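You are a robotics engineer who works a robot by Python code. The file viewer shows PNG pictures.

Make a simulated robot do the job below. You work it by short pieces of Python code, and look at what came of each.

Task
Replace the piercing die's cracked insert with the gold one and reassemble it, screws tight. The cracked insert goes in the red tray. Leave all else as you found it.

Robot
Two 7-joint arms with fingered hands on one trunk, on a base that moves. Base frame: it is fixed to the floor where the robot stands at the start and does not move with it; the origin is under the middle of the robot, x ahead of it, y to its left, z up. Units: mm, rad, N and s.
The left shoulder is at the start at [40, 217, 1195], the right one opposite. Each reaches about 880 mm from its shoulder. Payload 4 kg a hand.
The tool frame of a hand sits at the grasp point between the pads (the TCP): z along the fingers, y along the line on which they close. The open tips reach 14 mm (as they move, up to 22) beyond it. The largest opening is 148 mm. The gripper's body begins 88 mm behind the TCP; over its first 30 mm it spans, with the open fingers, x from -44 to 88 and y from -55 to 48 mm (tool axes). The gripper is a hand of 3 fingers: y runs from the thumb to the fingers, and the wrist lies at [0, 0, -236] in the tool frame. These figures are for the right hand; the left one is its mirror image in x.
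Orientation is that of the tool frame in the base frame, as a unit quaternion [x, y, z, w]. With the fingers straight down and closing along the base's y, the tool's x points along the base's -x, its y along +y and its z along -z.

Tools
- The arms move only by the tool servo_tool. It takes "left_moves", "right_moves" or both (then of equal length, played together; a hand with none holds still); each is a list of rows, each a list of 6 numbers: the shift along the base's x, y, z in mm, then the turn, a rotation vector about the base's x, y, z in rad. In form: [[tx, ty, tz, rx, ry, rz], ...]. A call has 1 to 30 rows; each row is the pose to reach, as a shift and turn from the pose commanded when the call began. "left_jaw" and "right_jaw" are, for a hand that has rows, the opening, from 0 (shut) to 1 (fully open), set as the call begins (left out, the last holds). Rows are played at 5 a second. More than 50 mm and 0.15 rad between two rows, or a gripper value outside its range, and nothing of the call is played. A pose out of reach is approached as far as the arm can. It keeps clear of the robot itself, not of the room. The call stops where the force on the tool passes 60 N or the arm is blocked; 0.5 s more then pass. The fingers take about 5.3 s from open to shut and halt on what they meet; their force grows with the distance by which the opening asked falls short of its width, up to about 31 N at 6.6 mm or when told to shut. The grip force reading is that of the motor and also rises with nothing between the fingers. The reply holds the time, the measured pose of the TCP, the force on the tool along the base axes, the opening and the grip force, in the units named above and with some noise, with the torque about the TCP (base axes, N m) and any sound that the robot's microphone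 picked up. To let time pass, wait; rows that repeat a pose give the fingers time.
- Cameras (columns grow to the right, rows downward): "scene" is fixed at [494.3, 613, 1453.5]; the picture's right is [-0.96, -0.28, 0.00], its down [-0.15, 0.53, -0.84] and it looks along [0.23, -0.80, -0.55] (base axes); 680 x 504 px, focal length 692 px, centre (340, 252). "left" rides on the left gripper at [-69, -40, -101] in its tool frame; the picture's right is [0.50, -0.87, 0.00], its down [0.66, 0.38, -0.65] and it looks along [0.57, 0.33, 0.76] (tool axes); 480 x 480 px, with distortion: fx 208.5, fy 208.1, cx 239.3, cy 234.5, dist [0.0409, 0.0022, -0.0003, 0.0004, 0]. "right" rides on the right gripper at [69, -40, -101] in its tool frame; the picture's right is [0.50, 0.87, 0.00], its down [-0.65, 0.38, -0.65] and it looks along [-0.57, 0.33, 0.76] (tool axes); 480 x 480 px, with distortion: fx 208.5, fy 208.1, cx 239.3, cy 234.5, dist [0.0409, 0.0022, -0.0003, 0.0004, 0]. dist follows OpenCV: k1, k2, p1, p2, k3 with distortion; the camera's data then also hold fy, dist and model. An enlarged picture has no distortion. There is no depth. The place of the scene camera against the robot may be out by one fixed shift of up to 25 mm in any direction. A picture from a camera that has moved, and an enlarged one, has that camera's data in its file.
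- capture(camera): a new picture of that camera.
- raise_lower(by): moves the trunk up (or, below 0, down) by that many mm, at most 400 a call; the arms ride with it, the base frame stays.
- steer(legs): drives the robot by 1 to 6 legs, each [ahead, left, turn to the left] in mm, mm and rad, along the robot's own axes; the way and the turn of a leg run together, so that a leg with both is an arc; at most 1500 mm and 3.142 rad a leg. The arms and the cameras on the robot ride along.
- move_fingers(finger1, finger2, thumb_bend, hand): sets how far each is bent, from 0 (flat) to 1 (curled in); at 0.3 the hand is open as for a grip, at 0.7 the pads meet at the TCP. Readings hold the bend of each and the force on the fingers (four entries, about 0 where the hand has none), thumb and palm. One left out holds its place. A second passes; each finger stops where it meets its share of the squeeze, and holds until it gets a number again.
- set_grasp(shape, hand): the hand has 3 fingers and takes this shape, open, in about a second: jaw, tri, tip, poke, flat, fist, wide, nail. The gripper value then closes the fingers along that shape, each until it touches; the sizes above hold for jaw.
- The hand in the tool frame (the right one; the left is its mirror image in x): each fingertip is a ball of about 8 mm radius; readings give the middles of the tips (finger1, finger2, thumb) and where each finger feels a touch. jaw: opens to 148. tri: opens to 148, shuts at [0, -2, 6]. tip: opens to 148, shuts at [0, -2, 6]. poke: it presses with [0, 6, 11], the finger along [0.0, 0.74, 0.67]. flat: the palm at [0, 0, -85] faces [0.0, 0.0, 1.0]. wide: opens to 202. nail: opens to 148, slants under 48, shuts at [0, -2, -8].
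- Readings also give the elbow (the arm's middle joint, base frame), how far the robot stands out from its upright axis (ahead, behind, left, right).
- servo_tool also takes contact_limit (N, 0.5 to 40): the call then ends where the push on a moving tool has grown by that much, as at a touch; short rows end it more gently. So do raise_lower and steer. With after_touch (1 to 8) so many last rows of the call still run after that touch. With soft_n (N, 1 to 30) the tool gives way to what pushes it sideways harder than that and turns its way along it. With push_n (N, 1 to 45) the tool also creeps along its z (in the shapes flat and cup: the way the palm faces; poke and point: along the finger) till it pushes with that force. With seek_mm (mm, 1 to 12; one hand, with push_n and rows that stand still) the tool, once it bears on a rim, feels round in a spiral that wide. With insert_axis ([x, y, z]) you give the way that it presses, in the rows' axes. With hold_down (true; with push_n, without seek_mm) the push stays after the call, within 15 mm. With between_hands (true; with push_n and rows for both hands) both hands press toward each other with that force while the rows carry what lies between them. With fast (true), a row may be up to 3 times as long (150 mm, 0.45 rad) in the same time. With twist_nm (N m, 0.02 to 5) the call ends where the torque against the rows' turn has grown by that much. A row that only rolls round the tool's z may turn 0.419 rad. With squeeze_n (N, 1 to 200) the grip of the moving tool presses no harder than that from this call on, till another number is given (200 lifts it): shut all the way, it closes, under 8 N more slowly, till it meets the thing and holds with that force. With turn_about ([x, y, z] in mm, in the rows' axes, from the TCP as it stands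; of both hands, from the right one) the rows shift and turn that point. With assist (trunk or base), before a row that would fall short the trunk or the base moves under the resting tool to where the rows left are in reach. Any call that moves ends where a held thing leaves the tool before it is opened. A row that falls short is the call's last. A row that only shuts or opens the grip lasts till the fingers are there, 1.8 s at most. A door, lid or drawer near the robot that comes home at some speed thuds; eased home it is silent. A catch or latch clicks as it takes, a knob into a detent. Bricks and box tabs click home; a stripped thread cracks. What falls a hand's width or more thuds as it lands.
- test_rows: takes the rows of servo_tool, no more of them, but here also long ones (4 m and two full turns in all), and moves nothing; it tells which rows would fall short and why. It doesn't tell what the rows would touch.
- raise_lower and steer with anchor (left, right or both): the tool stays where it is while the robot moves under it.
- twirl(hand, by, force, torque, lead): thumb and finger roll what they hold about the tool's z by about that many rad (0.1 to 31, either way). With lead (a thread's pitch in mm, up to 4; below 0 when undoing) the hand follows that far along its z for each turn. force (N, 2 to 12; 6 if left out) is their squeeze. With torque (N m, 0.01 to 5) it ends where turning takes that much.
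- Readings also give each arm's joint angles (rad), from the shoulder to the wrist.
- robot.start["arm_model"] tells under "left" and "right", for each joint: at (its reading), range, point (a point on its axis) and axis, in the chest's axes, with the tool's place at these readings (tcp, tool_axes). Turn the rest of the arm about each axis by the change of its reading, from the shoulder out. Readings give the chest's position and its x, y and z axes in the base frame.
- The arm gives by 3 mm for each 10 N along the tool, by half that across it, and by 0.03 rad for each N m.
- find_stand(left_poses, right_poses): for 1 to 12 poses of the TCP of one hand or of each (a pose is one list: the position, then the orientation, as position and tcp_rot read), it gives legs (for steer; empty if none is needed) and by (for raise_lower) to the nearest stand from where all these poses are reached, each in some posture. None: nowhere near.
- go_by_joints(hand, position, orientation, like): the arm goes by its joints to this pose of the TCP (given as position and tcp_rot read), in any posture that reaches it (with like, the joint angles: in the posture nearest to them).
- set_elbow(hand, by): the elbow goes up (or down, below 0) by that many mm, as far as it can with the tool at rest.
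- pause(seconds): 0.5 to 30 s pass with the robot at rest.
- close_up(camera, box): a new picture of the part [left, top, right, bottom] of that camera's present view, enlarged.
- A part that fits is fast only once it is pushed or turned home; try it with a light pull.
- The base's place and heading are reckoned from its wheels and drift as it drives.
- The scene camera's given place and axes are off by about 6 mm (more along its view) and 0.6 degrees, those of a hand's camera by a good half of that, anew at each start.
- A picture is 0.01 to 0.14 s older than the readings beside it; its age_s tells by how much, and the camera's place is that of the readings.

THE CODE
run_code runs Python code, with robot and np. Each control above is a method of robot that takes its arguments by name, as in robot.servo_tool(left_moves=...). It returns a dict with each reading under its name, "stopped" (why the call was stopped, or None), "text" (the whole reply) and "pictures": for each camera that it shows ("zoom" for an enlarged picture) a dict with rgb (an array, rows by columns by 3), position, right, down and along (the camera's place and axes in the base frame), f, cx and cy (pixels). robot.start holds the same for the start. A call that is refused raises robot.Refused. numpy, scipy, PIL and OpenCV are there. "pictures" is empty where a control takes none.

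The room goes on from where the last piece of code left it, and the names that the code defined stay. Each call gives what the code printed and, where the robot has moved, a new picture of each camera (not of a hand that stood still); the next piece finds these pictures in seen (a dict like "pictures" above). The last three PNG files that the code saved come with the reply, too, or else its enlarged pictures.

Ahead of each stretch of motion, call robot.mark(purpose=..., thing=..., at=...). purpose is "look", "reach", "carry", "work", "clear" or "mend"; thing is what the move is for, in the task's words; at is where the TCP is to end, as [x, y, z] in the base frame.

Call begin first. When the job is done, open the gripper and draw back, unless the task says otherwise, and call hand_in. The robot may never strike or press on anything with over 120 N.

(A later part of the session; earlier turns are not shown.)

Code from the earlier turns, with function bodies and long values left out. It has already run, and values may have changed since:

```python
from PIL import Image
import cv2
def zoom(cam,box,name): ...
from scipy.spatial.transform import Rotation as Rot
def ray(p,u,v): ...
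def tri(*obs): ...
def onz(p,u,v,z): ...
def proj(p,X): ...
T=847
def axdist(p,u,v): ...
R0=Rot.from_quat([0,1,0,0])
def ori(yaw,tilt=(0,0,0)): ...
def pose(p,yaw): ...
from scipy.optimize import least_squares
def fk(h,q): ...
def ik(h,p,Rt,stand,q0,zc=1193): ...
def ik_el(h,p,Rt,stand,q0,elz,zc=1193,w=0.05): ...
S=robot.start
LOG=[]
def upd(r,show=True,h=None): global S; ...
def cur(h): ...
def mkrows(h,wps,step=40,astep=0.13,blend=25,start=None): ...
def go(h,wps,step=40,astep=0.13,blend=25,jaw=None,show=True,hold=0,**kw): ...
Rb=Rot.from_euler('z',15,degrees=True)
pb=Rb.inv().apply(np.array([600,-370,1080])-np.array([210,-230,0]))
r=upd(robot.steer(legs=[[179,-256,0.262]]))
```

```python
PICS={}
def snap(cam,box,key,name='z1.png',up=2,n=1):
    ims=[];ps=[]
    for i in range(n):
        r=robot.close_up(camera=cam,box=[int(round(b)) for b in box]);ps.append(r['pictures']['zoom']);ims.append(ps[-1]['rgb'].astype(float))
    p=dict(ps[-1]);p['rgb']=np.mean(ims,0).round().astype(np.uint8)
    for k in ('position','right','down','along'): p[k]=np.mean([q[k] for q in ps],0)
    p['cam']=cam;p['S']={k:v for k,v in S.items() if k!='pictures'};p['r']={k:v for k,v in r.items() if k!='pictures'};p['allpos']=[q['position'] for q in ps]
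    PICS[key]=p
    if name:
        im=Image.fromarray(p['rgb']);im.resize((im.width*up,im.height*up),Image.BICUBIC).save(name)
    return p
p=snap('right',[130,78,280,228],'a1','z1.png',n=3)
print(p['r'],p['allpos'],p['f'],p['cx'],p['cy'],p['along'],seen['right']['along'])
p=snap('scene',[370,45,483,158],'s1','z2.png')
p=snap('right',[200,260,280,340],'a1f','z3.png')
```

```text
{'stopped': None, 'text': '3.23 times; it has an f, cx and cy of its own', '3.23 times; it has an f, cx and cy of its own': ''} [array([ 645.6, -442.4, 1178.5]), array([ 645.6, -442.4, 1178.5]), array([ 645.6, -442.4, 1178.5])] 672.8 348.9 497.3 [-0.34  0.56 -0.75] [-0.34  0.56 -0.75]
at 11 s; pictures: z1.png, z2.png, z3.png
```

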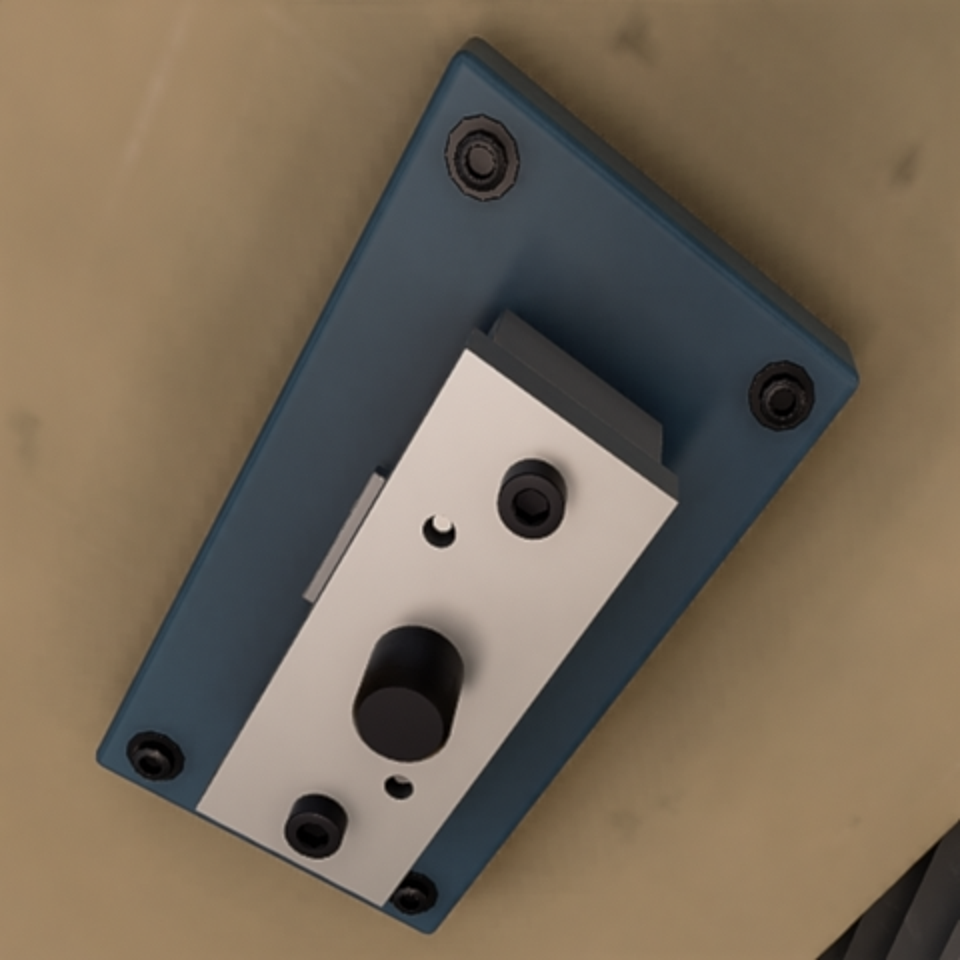

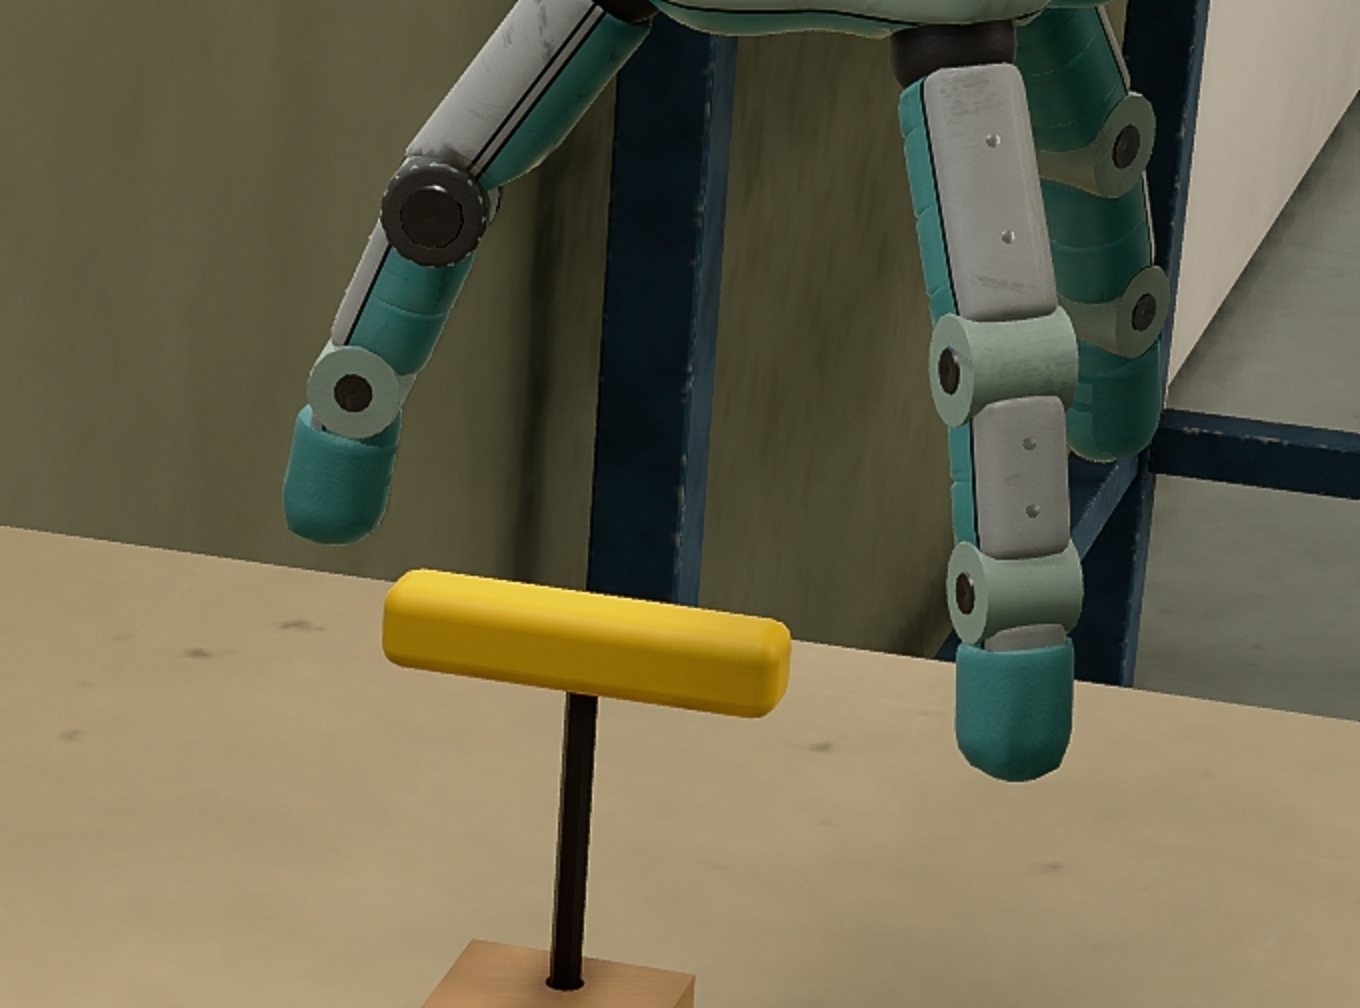

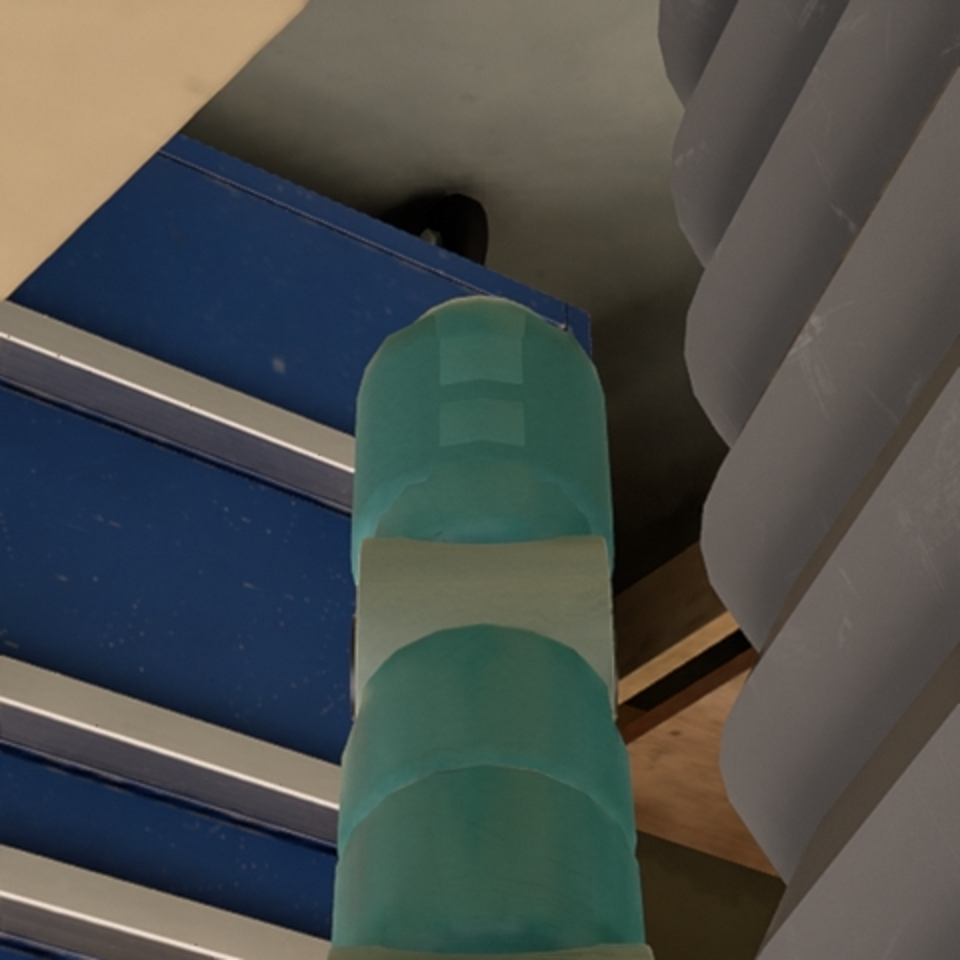

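```python
OBS={}
def addobs(key,d,up=2):
    for n,uv in d.items(): OBS[(key,n)]=np.array(uv,float)/up
addobs('a1',dict(p_fl=(467,348),p_fr=(678,502),p_nr=(382,907),p_nl=(196,808),dB=(439,531),dA=(398,787),sB=(531,505),sA=(314,835),punch=(401,723)))
for (k,n),uv in OBS.items(): print(n,onz(PICS[k],*uv,{'sA':915,'sB':915,'punch':932}.get(n,907)))
c=onz(PICS['a1'],*OBS['a1','punch'],932)
robot.mark(purpose='reach',thing='punch of the piercing die',at=[float(c[0]),float(c[1]),926])
go('right',[((c[0],c[1],985),ori(85))],jaw=0.5,step=25)
p=snap('right',[150,90,330,270],'a2','z1.png',n=3)
p=snap('scene',[350,150,480,280],'s2','z2.png',n=3)
```

```text
p_fl [ 644.24 -356.98  907.  ]
p_fr [ 595.4  -351.83  907.  ]
p_nr [ 608.54 -224.89  907.  ]
p_nl [ 657.79 -230.34  907.  ]
dB [ 634.77 -321.78  907.  ]
dA [ 618.57 -260.05  907.  ]
sB [ 621.55 -339.33  915.  ]
sA [ 631.34 -243.16  915.  ]
punch [ 626.41 -291.57  932.  ]
t 13.2 stopped: None
  right [624.9, -290.8, 985.3] ypr [85.06  0.   -0.  ] F [-0.3, -0.8, 0.5] M [-0.02, 0.01, -0.01] w 72.9 gf 0.1
    tips [[37.7, 22.7, 5.9], [-38.0, 21.9, 5.8], [-0.2, -44.8, 6.4]] bend [0.51, 0.51, 0.5] ff [0.0, 0.1, 0.1, 0.1, 0.0, 0.0] q [1.731, 0.733, -1.674, 2.243, -2.047, 1.813, 1.29]
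    {"right joints allow a turn about the tool's z of": [2.269, -4.363]}
at 13 s; pictures: scene, right, z1.png, z2.png
```

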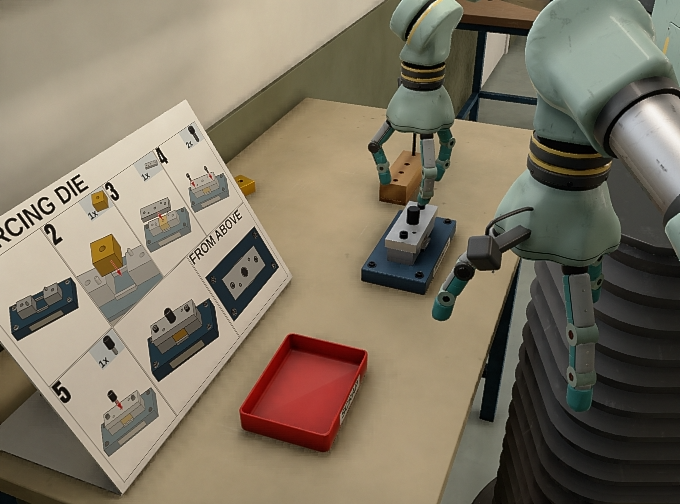

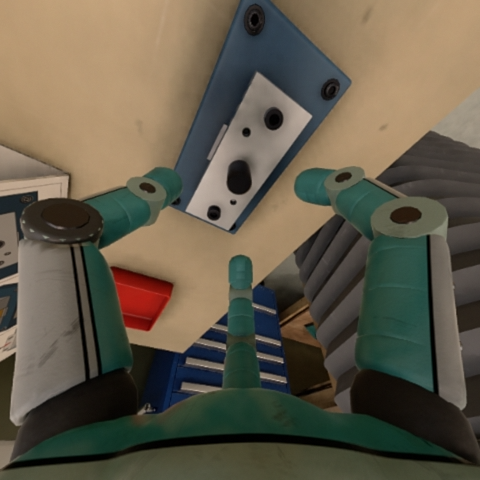

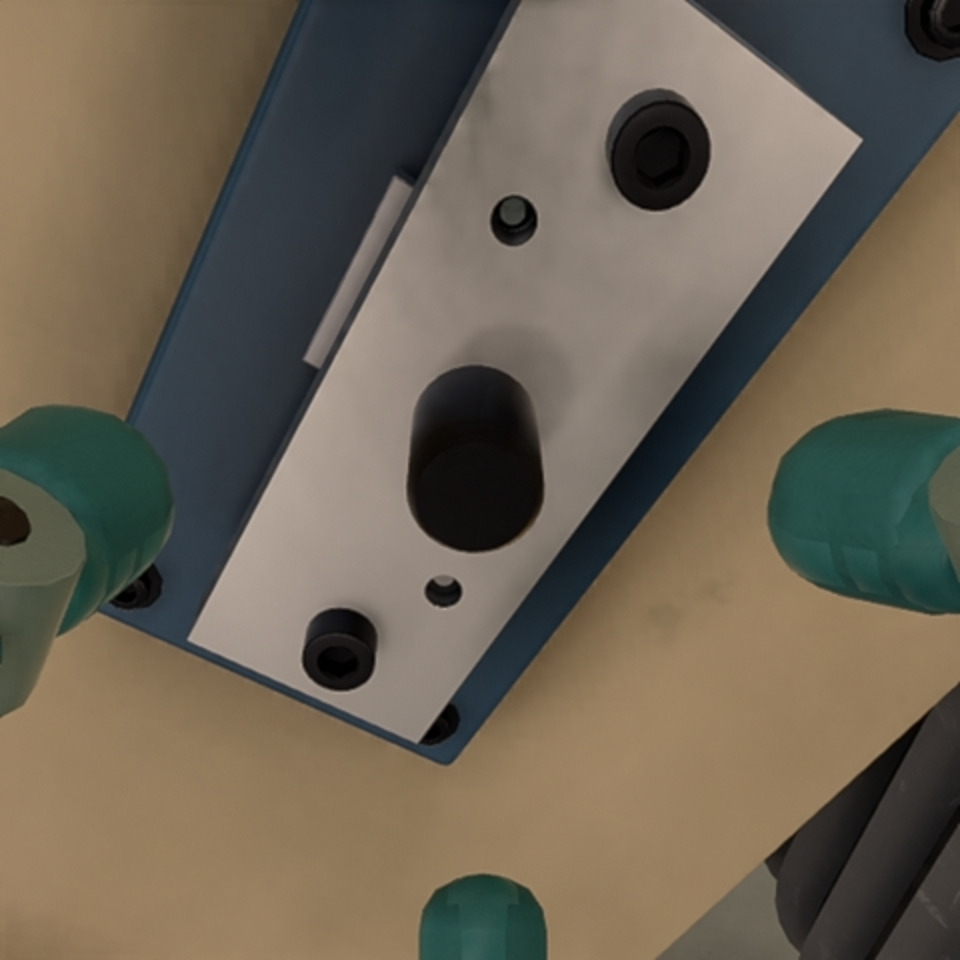

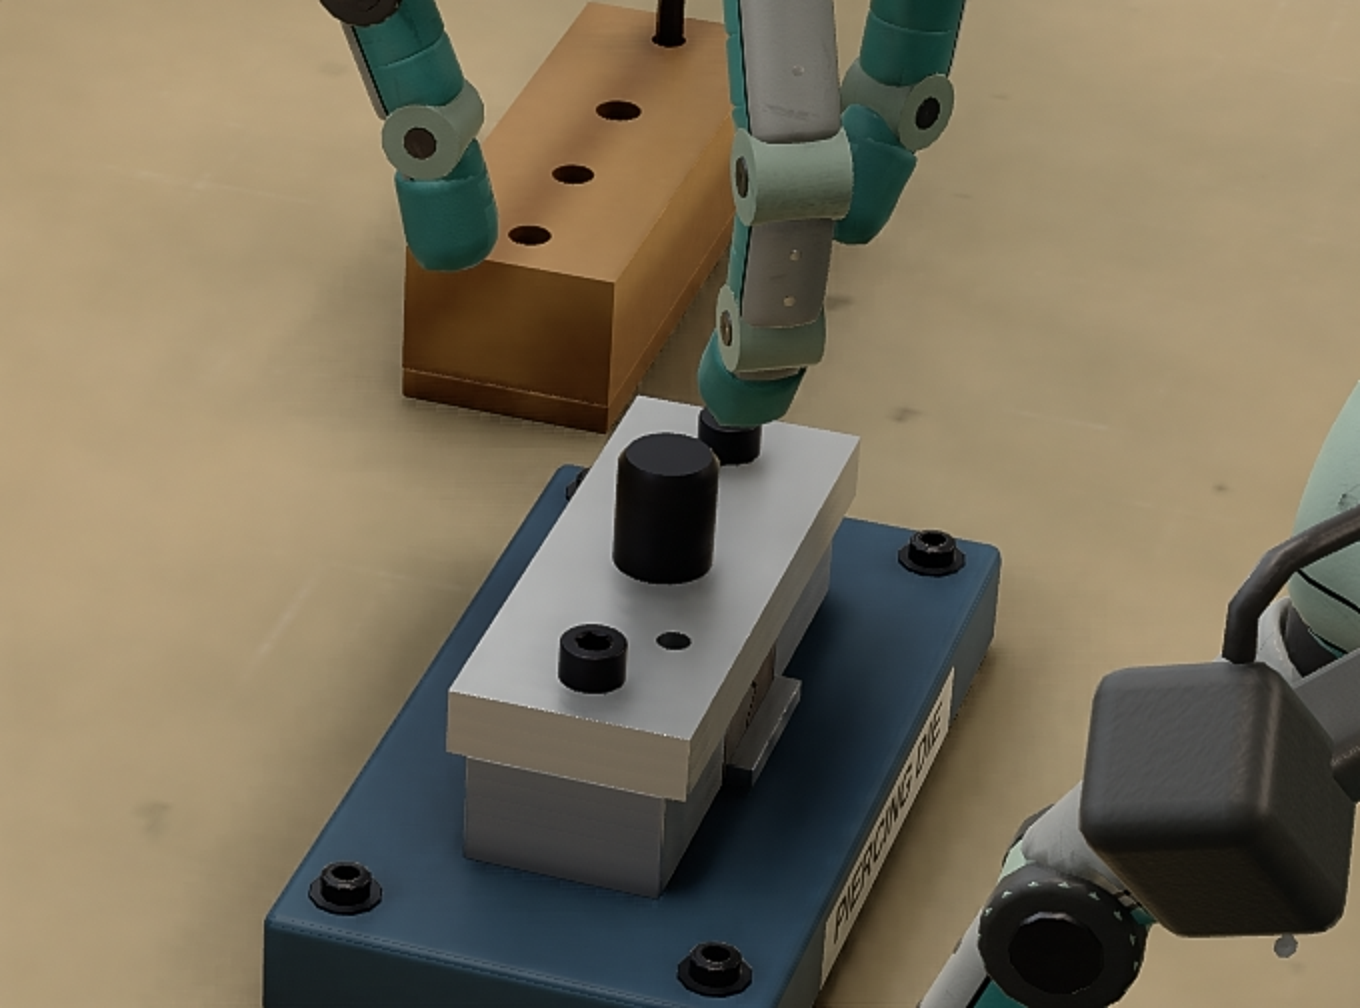

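```python
addobs('a2',dict(p_fr=(863,140),p_nr=(417,743),p_nl=(187,638),dB=(514,220.5),dA=(443.5,591),sB=(659,155),sA=(338.5,659),punch=(475.5,495)))
addobs('s2',dict(p_fl=(639,395),p_fr=(860,436),p_nr=(690,740),p_nl=(449,691),dA=(673.5,640.5),sA=(594,640),punch=(668,454),h1=(529.5,235),h2=(572.5,174),h3=(618.5,110),h4=(668.5,40),k_nr=(615,282),k_fl=(587,3)))
TIPB={'a2':{2:[(173,503),(165,462),(140,428),(105,411),(60,404)],0:[(768,510),(780,460),(815,425),(885,408),(790,562)],1:[(483,874),(440,888),(526,888),(420,925),(546,925)]},
      'a1f':{1:[(483,295),(400,332),(565,330),(358,395),(603,395)]},
      's1':{2:[(283,497),(290,525),(335,545),(378,528),(390,500)],1:[(955,730),(968,762),(1015,781),(1058,768),(1071,735)],0:[(1075,445),(1110,461),(1148,447),(1159,415)]},
      's2':{2:[(402,230),(412,260),(450,271),(488,256),(497,225)]}}
TOOLC=[]  # (point name, state, tool xy, sigma)
def camcorr(p,c,e=np.zeros(6)):
    q=dict(p)
    if p['cam']=='scene':
        dR=Rot.from_rotvec(c[3:]);q['position']=p['position']+c[:3]
    else:
        h=p['cam'];Rt=Rot.from_quat(p['S'][h+'_tcp_rot']);t=np.array(p['S'][h+'_position'])
        Re=Rot.from_rotvec(e[3:]);dR=Re*Rot.from_rotvec(Rt.apply(c[3:]))
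        q['position']=t+e[:3]+Re.apply(p['position']+Rt.apply(c[:3])-t)
    for k in ('right','down','along'):q[k]=dR.apply(p[k])
    return q
def toolpose(st,h,e=np.zeros(6)):
    return np.array(st[h+'_position'])+e[:3],Rot.from_rotvec(e[3:])*Rot.from_quat(st[h+'_tcp_rot'])
ZG=[['p_fl','p_fr','p_nr','p_nl','dA','dB'],['sA','sB'],['h1','h2','h3','h4','k_nr','k_fl','k_nl','k_fr']]
X={};CAL={'scene':np.zeros(6),'right':np.zeros(6),'left':np.zeros(6)};ERR={}
def BA(verbose=True):
    names=sorted({n for k,n in OBS});keys=sorted({k for k,n in OBS}|set(TIPB))
    ts=sorted({(PICS[k]['S']['time'],'left' if PICS[k]['cam']=='left' else 'right') for k in keys}|{(c[1]['time'],'right') for c in TOOLC})
    for n in names:
        if n not in X:
            k=[k for k,m in OBS if m==n][0];X[n]=onz(PICS[k],*OBS[k,n],895)
    x0=np.r_[CAL['scene'],CAL['right'],CAL['left'],9.5,np.concatenate([ERR.get(t,np.zeros(6)) for t in ts]),np.concatenate([X[n] for n in names])]
    def un(x):
        return {'scene':x[:6],'right':x[6:12],'left':x[12:18]},x[18],{t:x[19+6*i:25+6*i] for i,t in enumerate(ts)},{n:x[19+6*len(ts)+3*i:22+6*len(ts)+3*i] for i,n in enumerate(names)}
    def f(x,rep=False):
        C,rt,E,P=un(x);res=[C['scene']/np.r_[[15]*3,[.009]*3],C['right']/np.r_[[2.2]*3,[.004]*3],C['left']/np.r_[[2.2]*3,[.004]*3],[(rt-9.5)/1.5]]
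        for t in ts: res.append(E[t]/np.r_[[.3]*3,[.002]*3])
        cams={k:camcorr(PICS[k],C[PICS[k]['cam']],E[PICS[k]['S']['time'],'left' if PICS[k]['cam']=='left' else 'right']) for k in keys}
        for (k,n),uv in OBS.items():
            d=proj(cams[k],P[n])-uv;res.append(d/0.7)
            if rep and np.abs(d).max()>1.2:print('  res',k,n,d)
        for k,d in TIPB.items():
            st=PICS[k]['S'];t,Rt=toolpose(st,'right',E[st['time'],'right'])
            for i,l in d.items():
                c=t+Rt.apply(st['right_fingertips'][i]);rr=[]
                for uv in l:
                    o,dd=ray(cams[k],uv[0]/2,uv[1]/2);rr.append(np.linalg.norm(np.cross(c-o,dd))-rt)
                res.append(np.array(rr)/1.5)
                if rep and verbose>1:print('  tip',k,i,np.array(rr))
        for n,st,xy,sg in TOOLC:
            t,Rt=toolpose(st,'right',E[st['time'],'right']);res.append((t+Rt.apply(xy)-P[n])[:2]/sg)
        for g in ZG:
            z=np.array([P[n][2] for n in g if n in P])
            if len(z)>1:res.append((z-z.mean())/0.1)
        return np.concatenate(res)
    s=least_squares(f,x0,x_scale='jac',loss='soft_l1',f_scale=2,max_nfev=25)
    C,rt,E,P=un(s.x);CAL.update(C);ERR.update(E);X.update(P);f(s.x,True)
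    sd=np.sqrt(np.diag(np.linalg.inv(s.jac.T@s.jac)));Cs,_,_,Ps=un(sd)
    if verbose:
        print('cost',round(s.cost,1),'rt',round(rt,2))
        for k in C:print(k,C[k][:3],np.degrees(C[k][3:]),'+-',Cs[k][:3])
        for n in names:print(n,P[n],Ps[n])
BA(2)
```

```text
tip a2 2 [-6.07 -3.36 -1.52 -0.87 -0.53]
  tip a2 0 [-2.23  0.37  1.34  0.79 -6.79]
  tip a2 1 [ 1.99  1.24  0.77 -1.96 -2.79]
  tip a1f 1 [ 3.58  1.94  1.97 -0.81 -1.14]
  tip s1 2 [ 1.33  3.81  3.19 -0.49 -4.83]
  tip s1 1 [ 0.5   2.9   2.8   0.51 -4.12]
  tip s1 0 [ 1.72  2.02 -0.67 -5.68]
  tip s2 2 [ 1.92  4.9   3.6  -0.08 -5.75]
cost 83.0 rt 18.19
scene [-6.49 18.36 -1.82] [ 0.01  0.3  -0.19] +- [5.02 6.15 6.  ]
right [-1.56 -1.77 14.58] [ 0.11  0.04 -0.19] +- [1.11 1.18 3.03]
left [0. 0. 0.] [ 0. -0. -0.] +- [2.2 2.2 2.2]
dA [ 620.53 -261.74  896.64] [1.1  1.13 3.27]
dB [ 636.79 -322.5   896.63] [1.1  1.05 3.27]
h1 [ 684.35 -427.91  893.55] [ 732008.75 3945167.24 2078710.83]
h2 [ 681.15 -460.17  893.55] [ 720097.34 4065322.61 2078710.83]
h3 [ 677.45 -495.57  893.55] [ 706310.44 4197141.92 2078710.83]
h4 [ 673.28 -536.12  893.55] [ 690771.31 4348199.5  2078710.83]
k_fl [ 696.18 -550.98  893.55] [ 776070.16 4403526.28 2078710.83]
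k_nr [ 661.59 -411.31  893.55] [ 647224.03 3883349.5  2078710.83]
p_fl [ 646.11 -357.03  896.63] [1.13 1.07 3.27]
p_fr [ 598.07 -352.31  896.66] [1.11 1.1  3.27]
p_nl [ 659.13 -231.99  896.59] [1.15 1.21 3.27]
p_nr [ 610.73 -227.16  896.64] [1.13 1.24 3.27]
punch [ 628.6  -292.35  920.68] [1.08 1.03 3.22]
sA [ 633.4  -245.08  904.42] [1.11 1.16 3.25]
sB [ 624.02 -339.74  904.41] [1.09 1.06 3.25]
at 13 s; pictures: none, as the robot has not moved
```

```python
TB=TIPB;TIPB={}
held={k:OBS.pop(k) for k in list(OBS) if k[1][0] in 'hk'}
CAL={'scene':np.zeros(6),'right':np.zeros(6),'left':np.zeros(6)};ERR={}
BA()
def C(k):
    p=PICS[k] if isinstance(k,str) else k
    return camcorr(p,CAL[p['cam']],ERR.get((p['S']['time'],'left' if p['cam']=='left' else 'right'),np.zeros(6)))
def overlay(k,pts,name='z1.png',up=2,lines=()):
    p=C(k);im=cv2.resize(p['rgb'],None,fx=up,fy=up,interpolation=cv2.INTER_CUBIC)
    for P in pts:
        u=proj(p,P)*up;cv2.drawMarker(im,(int(u[0]),int(u[1])),(255,0,0),cv2.MARKER_CROSS,14,1)
    for l in lines:
        cv2.polylines(im,[((np.array([proj(p,P) for P in l])*up-.5)*16).astype(np.int32)],False,(0,255,0),1,cv2.LINE_AA,4)
    Image.fromarray(im).save(name)
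snap('right',[110,60,380,330],'a2w',None,n=2)
t,Rt=toolpose(S,'right');tips=[t+Rt.apply(a) for a in S['right_fingertips']]
overlay('a2w',tips+[t]);overlay('s2',tips+[t],'z2.png')
```

```text
cost 2.8 rt 9.5
scene [-10.25   4.83  11.76] [ 0.18 -0.29 -0.3 ] +- [5.77 7.05 6.92]
right [ 0.11 -0.37  0.23] [-0.02 -0.01 -0.02] +- [2.1  2.14 2.19]
left [0. 0. 0.] [-0.  0.  0.] +- [2.2 2.2 2.2]
dA [ 619.37 -265.22  914.26] [2.33 2.34 2.56]
dB [ 635.17 -325.19  914.25] [2.28 2.21 2.56]
p_fl [ 644.39 -359.45  914.26] [2.28 2.2  2.56]
p_fr [ 596.91 -354.38  914.26] [2.35 2.21 2.56]
p_nl [ 657.59 -236.15  914.24] [2.29 2.42 2.56]
p_nr [ 609.78 -231.03  914.25] [2.37 2.45 2.56]
punch [ 627.23 -295.53  938.04] [2.29 2.27 2.5 ]
sA [ 632.12 -248.94  922.04] [2.31 2.38 2.54]
sB [ 622.57 -342.14  922.03] [2.29 2.2  2.54]
at 13 s; pictures: z1.png, z2.png
```

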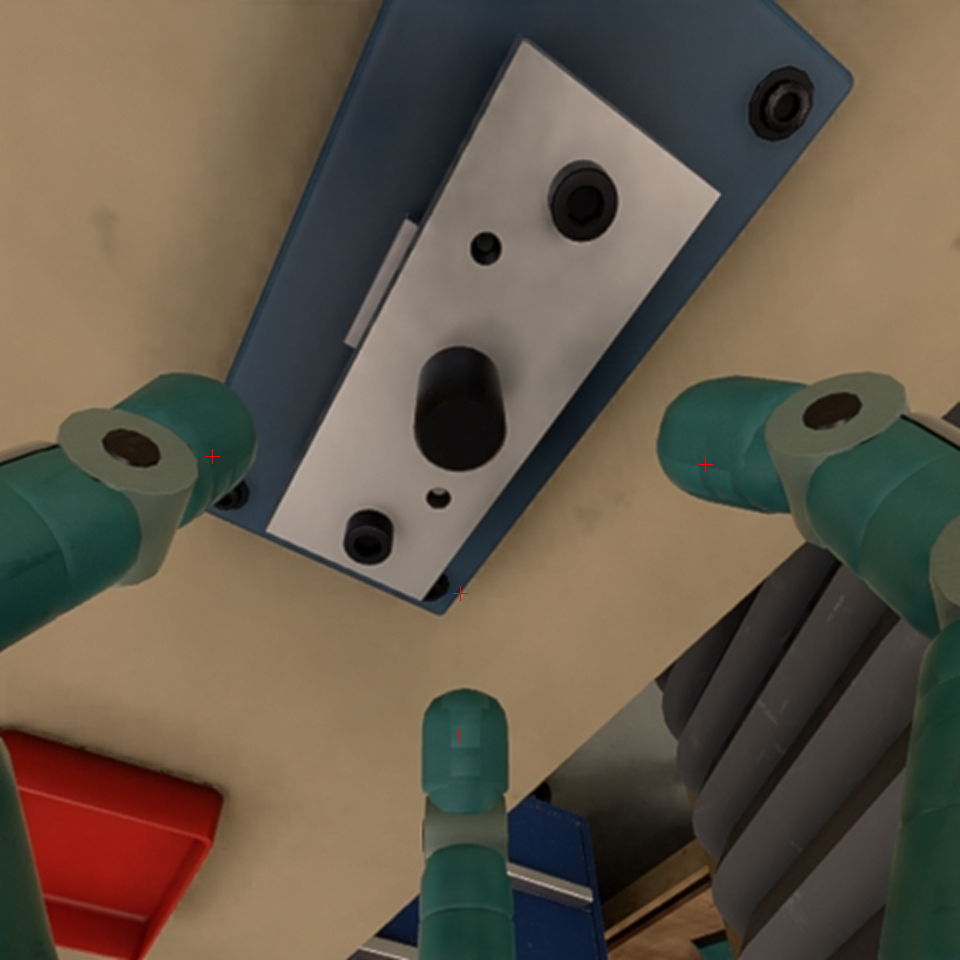

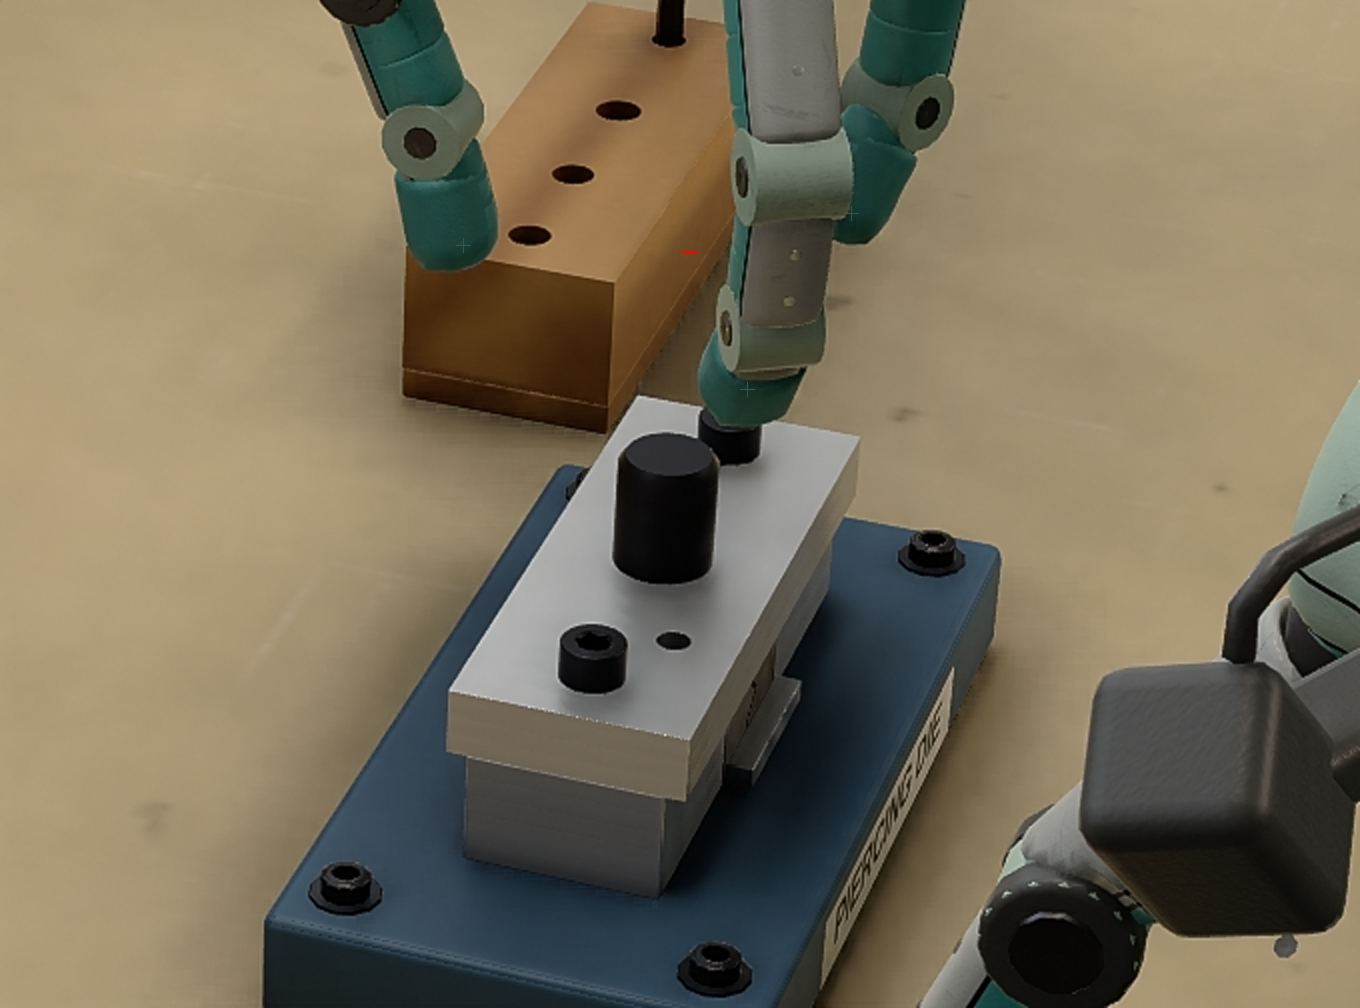

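```python
addobs('a2w',dict(p_fl=(524,39),p_fr=(721,194),p_nr=(421,601),p_nl=(266,530)))
KN={'a2w':[('d',2,1,(131,447)),('d',0,-1,(832,410))],
    's2':[('d',2,-1,(420,142)),('d',0,1,(927,112)),('d',1,1,(726,328))],
    's1':[('d',2,-1,(352,393)),('m',2,-1,(433,216)),('d',1,1,(964,594)),('m',1,1,(949,372)),('d',0,1,(1144,312)),('m',0,1,(1125,146))]}
ZFIX={}
def BA(verbose=True):
    names=sorted({n for k,n in OBS});keys=sorted({k for k,n in OBS}|set(KN))
    hk=lambda k:(PICS[k]['S']['time'],'left' if PICS[k]['cam']=='left' else 'right')
    ts=sorted({hk(k) for k in keys}|{(c[1]['time'],'right') for c in TOOLC})
    ks=sorted({(PICS[k]['S']['time'],a[0]) for k in KN for a in KN[k]})
    for n in names:
        if n not in X:
            k=[k for k,m in OBS if m==n][0];X[n]=onz(PICS[k],*OBS[k,n],895)
    x0=np.r_[CAL['scene'],CAL['right'],CAL['left'],np.concatenate([ERR.get(t,np.zeros(6)) for t in ts]),np.concatenate([X[n] for n in names]),np.tile([60,11,-15],len(ks))]
    o1=18+6*len(ts);o2=o1+3*len(names)
    def un(x):
        return {'scene':x[:6],'right':x[6:12],'left':x[12:18]},{t:x[18+6*i:24+6*i] for i,t in enumerate(ts)},{n:x[o1+3*i:o1+3+3*i] for i,n in enumerate(names)},{n:x[o2+3*i:o2+3+3*i] for i,n in enumerate(ks)}
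    def f(x,rep=False):
        Cc,E,P,K=un(x);res=[Cc['scene']/np.r_[[15]*3,[.009]*3],Cc['right']/np.r_[[2.2]*3,[.004]*3],Cc['left']/np.r_[[2.2]*3,[.004]*3]]
        for t in ts: res.append(E[t]/np.r_[[.3]*3,[.002]*3])
        for k in ks: res.append([(K[k][1]-11)/2])
        for n in names: res.append([(P[n][2]-895)/200])
        cams={k:camcorr(PICS[k],Cc[PICS[k]['cam']],E[hk(k)]) for k in keys}
        for (k,n),uv in OBS.items():
            d=proj(cams[k],P[n])-uv;res.append(d/0.6)
            if rep and np.abs(d).max()>1.2:print('  res',k,n,d)
        for k,l in KN.items():
            st=PICS[k]['S'];t,Rt=toolpose(st,'right',E[hk(k)])
            for ty,i,sd,uv in l:
                a=np.radians(30+120*i);rho,w,z=K[st['time'],ty]
                d=proj(cams[k],t+Rt.apply([rho*np.cos(a)-sd*w*np.sin(a),rho*np.sin(a)+sd*w*np.cos(a),z]))-np.array(uv)/2
                res.append(d/1.2)
                if rep and verbose>1:print('  kn',k,ty,i,d,K[st['time'],ty])
        for n,st,xy,sg in TOOLC:
            t,Rt=toolpose(st,'right',E[st['time'],'right']);res.append((t+Rt.apply(xy)-P[n])[:2]/sg)
            if rep:print('  toolc',n,res[-1]*sg)
        for n,(z,sg) in ZFIX.items(): res.append([(P[n][2]-z)/sg])
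        for g in ZG:
            z=np.array([P[n][2] for n in g if n in P])
            if len(z)>1:res.append((z-z.mean())/0.1)
        return np.concatenate(res)
    s=least_squares(f,x0,x_scale='jac',max_nfev=12)
    Cc,E,P,K=un(s.x);CAL.update(Cc);ERR.update(E);X.update(P);f(s.x,True)
    sd=np.sqrt(np.diag(np.linalg.inv(s.jac.T@s.jac)));Cs,_,Ps,_=un(sd)
    if verbose:
        print('cost',round(s.cost,1))
        for k in Cc:print(k,Cc[k][:3],np.degrees(Cc[k][3:]),'+-',Cs[k][:3])
        for n in names:print(n,P[n],Ps[n])
BA(2)
```

```text
kn a2w d 2 [-1.06 -6.39] [ 54.35   8.75 -15.08]
  kn a2w d 0 [-0.67  6.14] [ 54.35   8.75 -15.08]
  kn s2 d 2 [-2.78  5.96] [ 54.35   8.75 -15.08]
  kn s2 d 0 [-0.41 -0.5 ] [ 54.35   8.75 -15.08]
  kn s2 d 1 [ 2.32 -5.43] [ 54.35   8.75 -15.08]
  kn s1 d 2 [1.35 1.22] [ 78.79   9.17 -19.09]
  kn s1 m 2 [0.04 0.31] [ 66.49   9.54 -51.15]
  kn s1 d 1 [0.49 0.53] [ 78.79   9.17 -19.09]
  kn s1 m 1 [-0.15  0.06] [ 66.49   9.54 -51.15]
  kn s1 d 0 [ 1.07 -1.61] [ 78.79   9.17 -19.09]
  kn s1 m 0 [ 0.01 -0.4 ] [ 66.49   9.54 -51.15]
cost 84.0
scene [-0.86 15.56 23.28] [ 0.55 -0.15 -0.9 ] +- [3.62 5.14 4.37]
right [-3.76 -1.55  0.39] [-0.84  0.09  0.73] +- [0.53 0.43 2.18]
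left [ 0.  0. -0.] [ 0. -0.  0.] +- [2.2 2.2 2.2]
dA [ 619.48 -261.07  914.26] [0.42 0.61 2.43]
dB [ 634.53 -321.32  914.25] [0.41 0.49 2.43]
p_fl [ 643.4  -355.75  914.24] [0.43 0.53 2.42]
p_fr [ 595.68 -349.96  914.27] [0.43 0.53 2.42]
p_nl [ 658.23 -232.72  914.19] [0.48 0.72 2.43]
p_nr [ 610.27 -226.67  914.27] [0.46 0.75 2.43]
punch [ 627.24 -291.61  938.27] [0.37 0.49 2.38]
sA [ 632.59 -245.07  922.09] [0.43 0.66 2.41]
sB [ 621.76 -338.07  922.08] [0.4  0.49 2.42]
at 13 s; pictures: none, as the robot has not moved
```

```python
KN={k:[(ty+('t' if i==2 else 'f'),i,sd,uv) for ty,i,sd,uv in l] for k,l in KN.items()}
BA(2)
```

```text
kn a2w dt 2 [ 0.16 -0.2 ] [ 51.05   9.36 -17.49]
  kn a2w df 0 [-0.17  0.37] [ 57.32   8.35 -12.87]
  kn s2 dt 2 [-0.08 -0.27] [ 51.05   9.36 -17.49]
  kn s2 df 0 [ 0.7  -0.04] [ 57.32   8.35 -12.87]
  kn s2 df 1 [-0.25  0.26] [ 57.32   8.35 -12.87]
  kn s1 dt 2 [0. 0.] [ 78.25  11.   -18.76]
  kn s1 mt 2 [-0.  0.] [ 65.58  11.   -50.15]
  kn s1 df 1 [-0.27  0.12] [ 78.4    8.49 -17.45]
  kn s1 mf 1 [-0.16  0.01] [ 66.88   8.95 -49.47]
  kn s1 df 0 [ 0.06 -0.15] [ 78.4    8.49 -17.45]
  kn s1 mf 0 [ 0.1  -0.02] [ 66.88   8.95 -49.47]
cost 8.5
scene [-9.41 11.45 13.16] [ 0.18 -0.27 -0.46] +- [3.78 5.16 5.03]
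right [-2.68  1.36  0.31] [-0.04 -0.05  0.15] +- [0.7  0.72 2.18]
left [-0. -0. -0.] [ 0.  0. -0.] +- [2.2 2.2 2.2]
dA [ 618.07 -261.81  913.93] [0.73 0.69 2.43]
dB [ 633.74 -321.96  913.92] [0.69 0.6  2.43]
p_fl [ 642.93 -356.35  913.93] [0.69 0.64 2.43]
p_fr [ 595.32 -351.11  913.93] [0.69 0.64 2.43]
p_nl [ 656.47 -232.75  913.9 ] [0.78 0.78 2.43]
p_nr [ 608.53 -227.47  913.92] [0.78 0.81 2.43]
punch [ 625.87 -292.25  937.76] [0.68 0.6  2.39]
sA [ 630.91 -245.52  921.71] [0.75 0.73 2.42]
sB [ 621.06 -338.91  921.69] [0.68 0.6  2.42]
at 13 s; pictures: none, as the robot has not moved
```

```python
robot.mark(purpose='reach',thing='punch of the piercing die',at=[625.9,-292.3,935])
go('right',[((625.9,-292.3,935),ori(85))],jaw=0.22,step=15)
p=snap('right',[130,20,380,270],'a3','z1.png',n=2)
p=snap('scene',[355,170,468,283],'s3','z2.png',n=2)
```

```text
t 15.3 stopped: None
  right [626.6, -292.5, 935.5] ypr [85.06 -0.08  0.08] F [0.2, 0.4, 0.0] M [0.03, -0.01, -0.03] w 32.8 gf 0.1
    tips [[21.8, 13.0, 6.5], [-21.0, 11.3, 5.4], [-0.4, -25.1, 6.1]] bend [0.61, 0.61, 0.61] ff [0.1, 0.1, 0.0, 0.0, 0.0, 0.1] q [1.627, 0.735, -1.726, 2.241, -2.154, 1.747, 1.323]
    {"right joints allow a turn about the tool's z of": [2.269, -4.538]}
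at 15 s; pictures: scene, right, z1.png, z2.png
```

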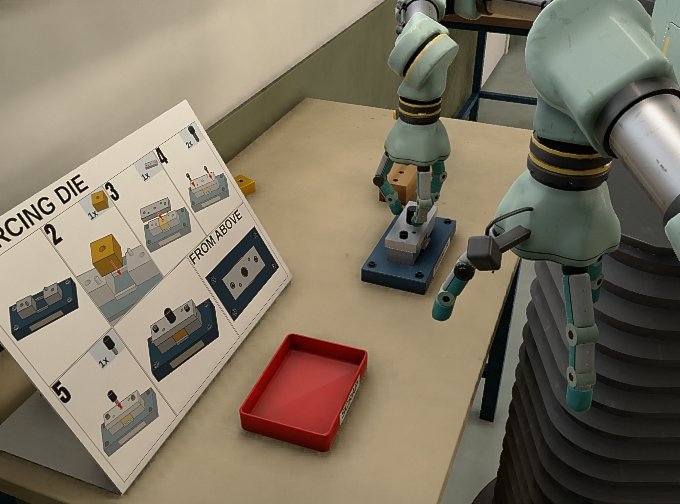

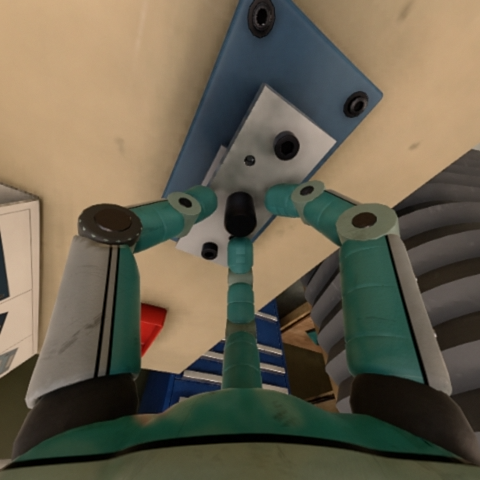

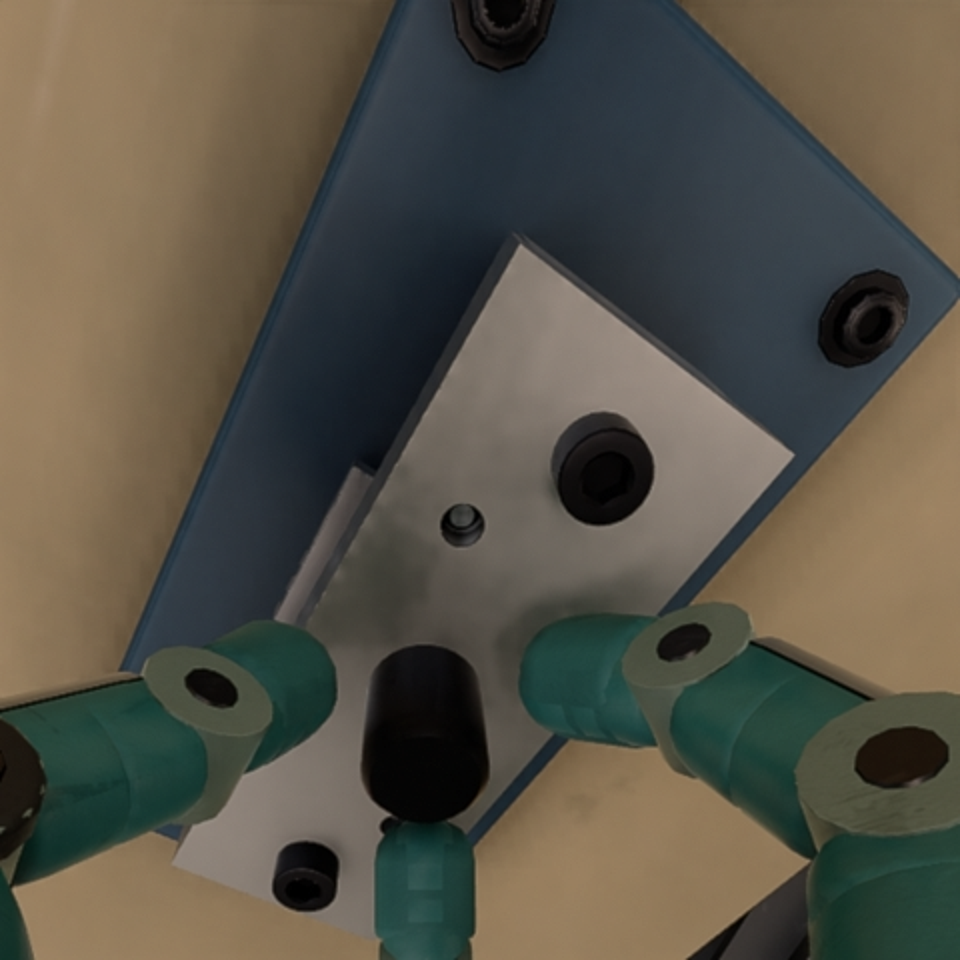

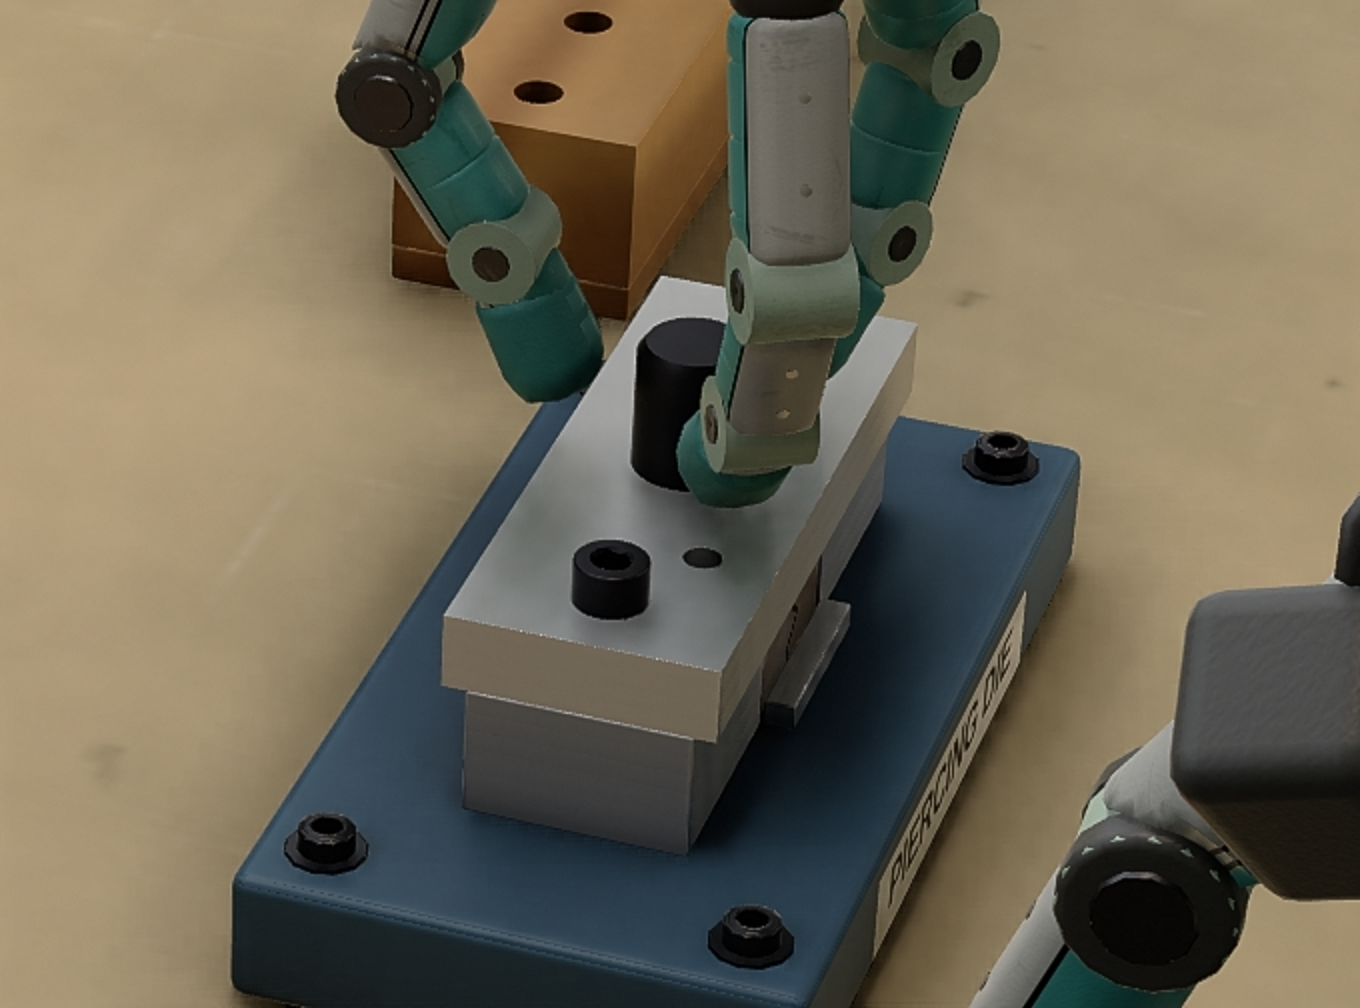

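```python
addobs('a3',dict(p_fl=(521,243),p_fr=(795,455),p_nl=(172,863),dB=(462.5,525),sB=(605.5,476),sA=(303.5,886)))
Z=[0,0,0,0,0,0]
r=upd(robot.servo_tool(right_moves=[Z],right_jaw=0,squeeze_n=14),h='right')
print(r['text'])
```

```text
t 16.7 stopped: None
  right [626.5, -292.7, 935.9] ypr [85.06  0.08  0.08] F [-0.5, 0.5, -0.3] M [0.02, -0.01, 0.02] w 13.9 gf 9.5
    tips [[13.4, 8.0, 5.9], [-13.3, 7.8, 6.4], [0.2, -15.5, 6.5]] bend [0.66, 0.66, 0.66] ff [9.3, 10.3, 0.0, 0.0, 9.8, 0.1] q [1.628, 0.737, -1.724, 2.241, -2.152, 1.747, 1.323]
    {'left_mean force': [0.2, -0.12, 0.05], 'right_mean force': [-0.05, 0.19, 0.03], 'right_touch': [[9.3, 4.1, 5.6], [-9.3, 4.6, 6.2], [-0.1, -10.2, 6.1]], "right joints allow a turn about the tool's z of": [2.269, -4.538]}
time: 16.7
left_position: [448.5, 128.9, 1077.3]
left_tcp_rot: [-0.68, 0.733, 0.001, 0.0]
left_force: [0.0, -0.2, -0.4]
left_mean force: [0.2, -0.12, 0.05]
left_moment: [0.04, -0.02, 0.0]
left_gripper_width: 147.8
left_finger_force: 0.0
left_shape: jaw
left_bend: [0.3, 0.3, 0.3]
left_finger forces: [0.0, 0.0, 0.0, 0.0, 0.0, 0.1]
left_fingertips: [[-70.5, 40.3, 6.2], [71.3, 40.7, 6.0], [-0.3, -81.9, 6.4]]
left_joint angles: [1.681, 1.119, -1.204, 2.358, -2.086, 2.363, 0.07]
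left_elbow: [284.9, 337.2, 1227.4]
right_position: [626.5, -292.7, 935.9]
right_tcp_rot: [-0.676, 0.737, 0.001, 0.0]
right_force: [-0.5, 0.5, -0.3]
right_mean force: [-0.05, 0.19, 0.03]
right_moment: [0.02, -0.01, 0.02]
right_gripper_width: 13.9
right_finger_force: 9.5
right_shape: jaw
right_bend: [0.66, 0.66, 0.66]
right_finger forces: [9.3, 10.3, 0.0, 0.0, 9.8, 0.1]
right_fingertips: [[13.4, 8.0, 5.9], [-13.3, 7.8, 6.4], [0.2, -15.5, 6.5]]
right_touch: [[9.3, 4.1, 5.6], [-9.3, 4.6, 6.2], [-0.1, -10.2, 6.1]]
right_joint angles: [1.628, 0.737, -1.724, 2.241, -2.152, 1.747, 1.323]
right_elbow: [647.2, -569.1, 1205.1]
right joints allow a turn about the tool's z of: [2.269, -4.538]
trunk travel left (down, up): [-366.0, 139.0]
robot x, y, heading: [213.4, -236.4, 0.273]
stands out: [444.0, 276.0, 602.0, 507.0]
chest position: [217.6, -233.1, 1194.5]
chest axes: [[0.9632, 0.2686, -0.0039], [-0.2686, 0.9632, -0.0006], [0.0036, 0.0016, 1.0]]
at 17 s; pictures: scene, right
```

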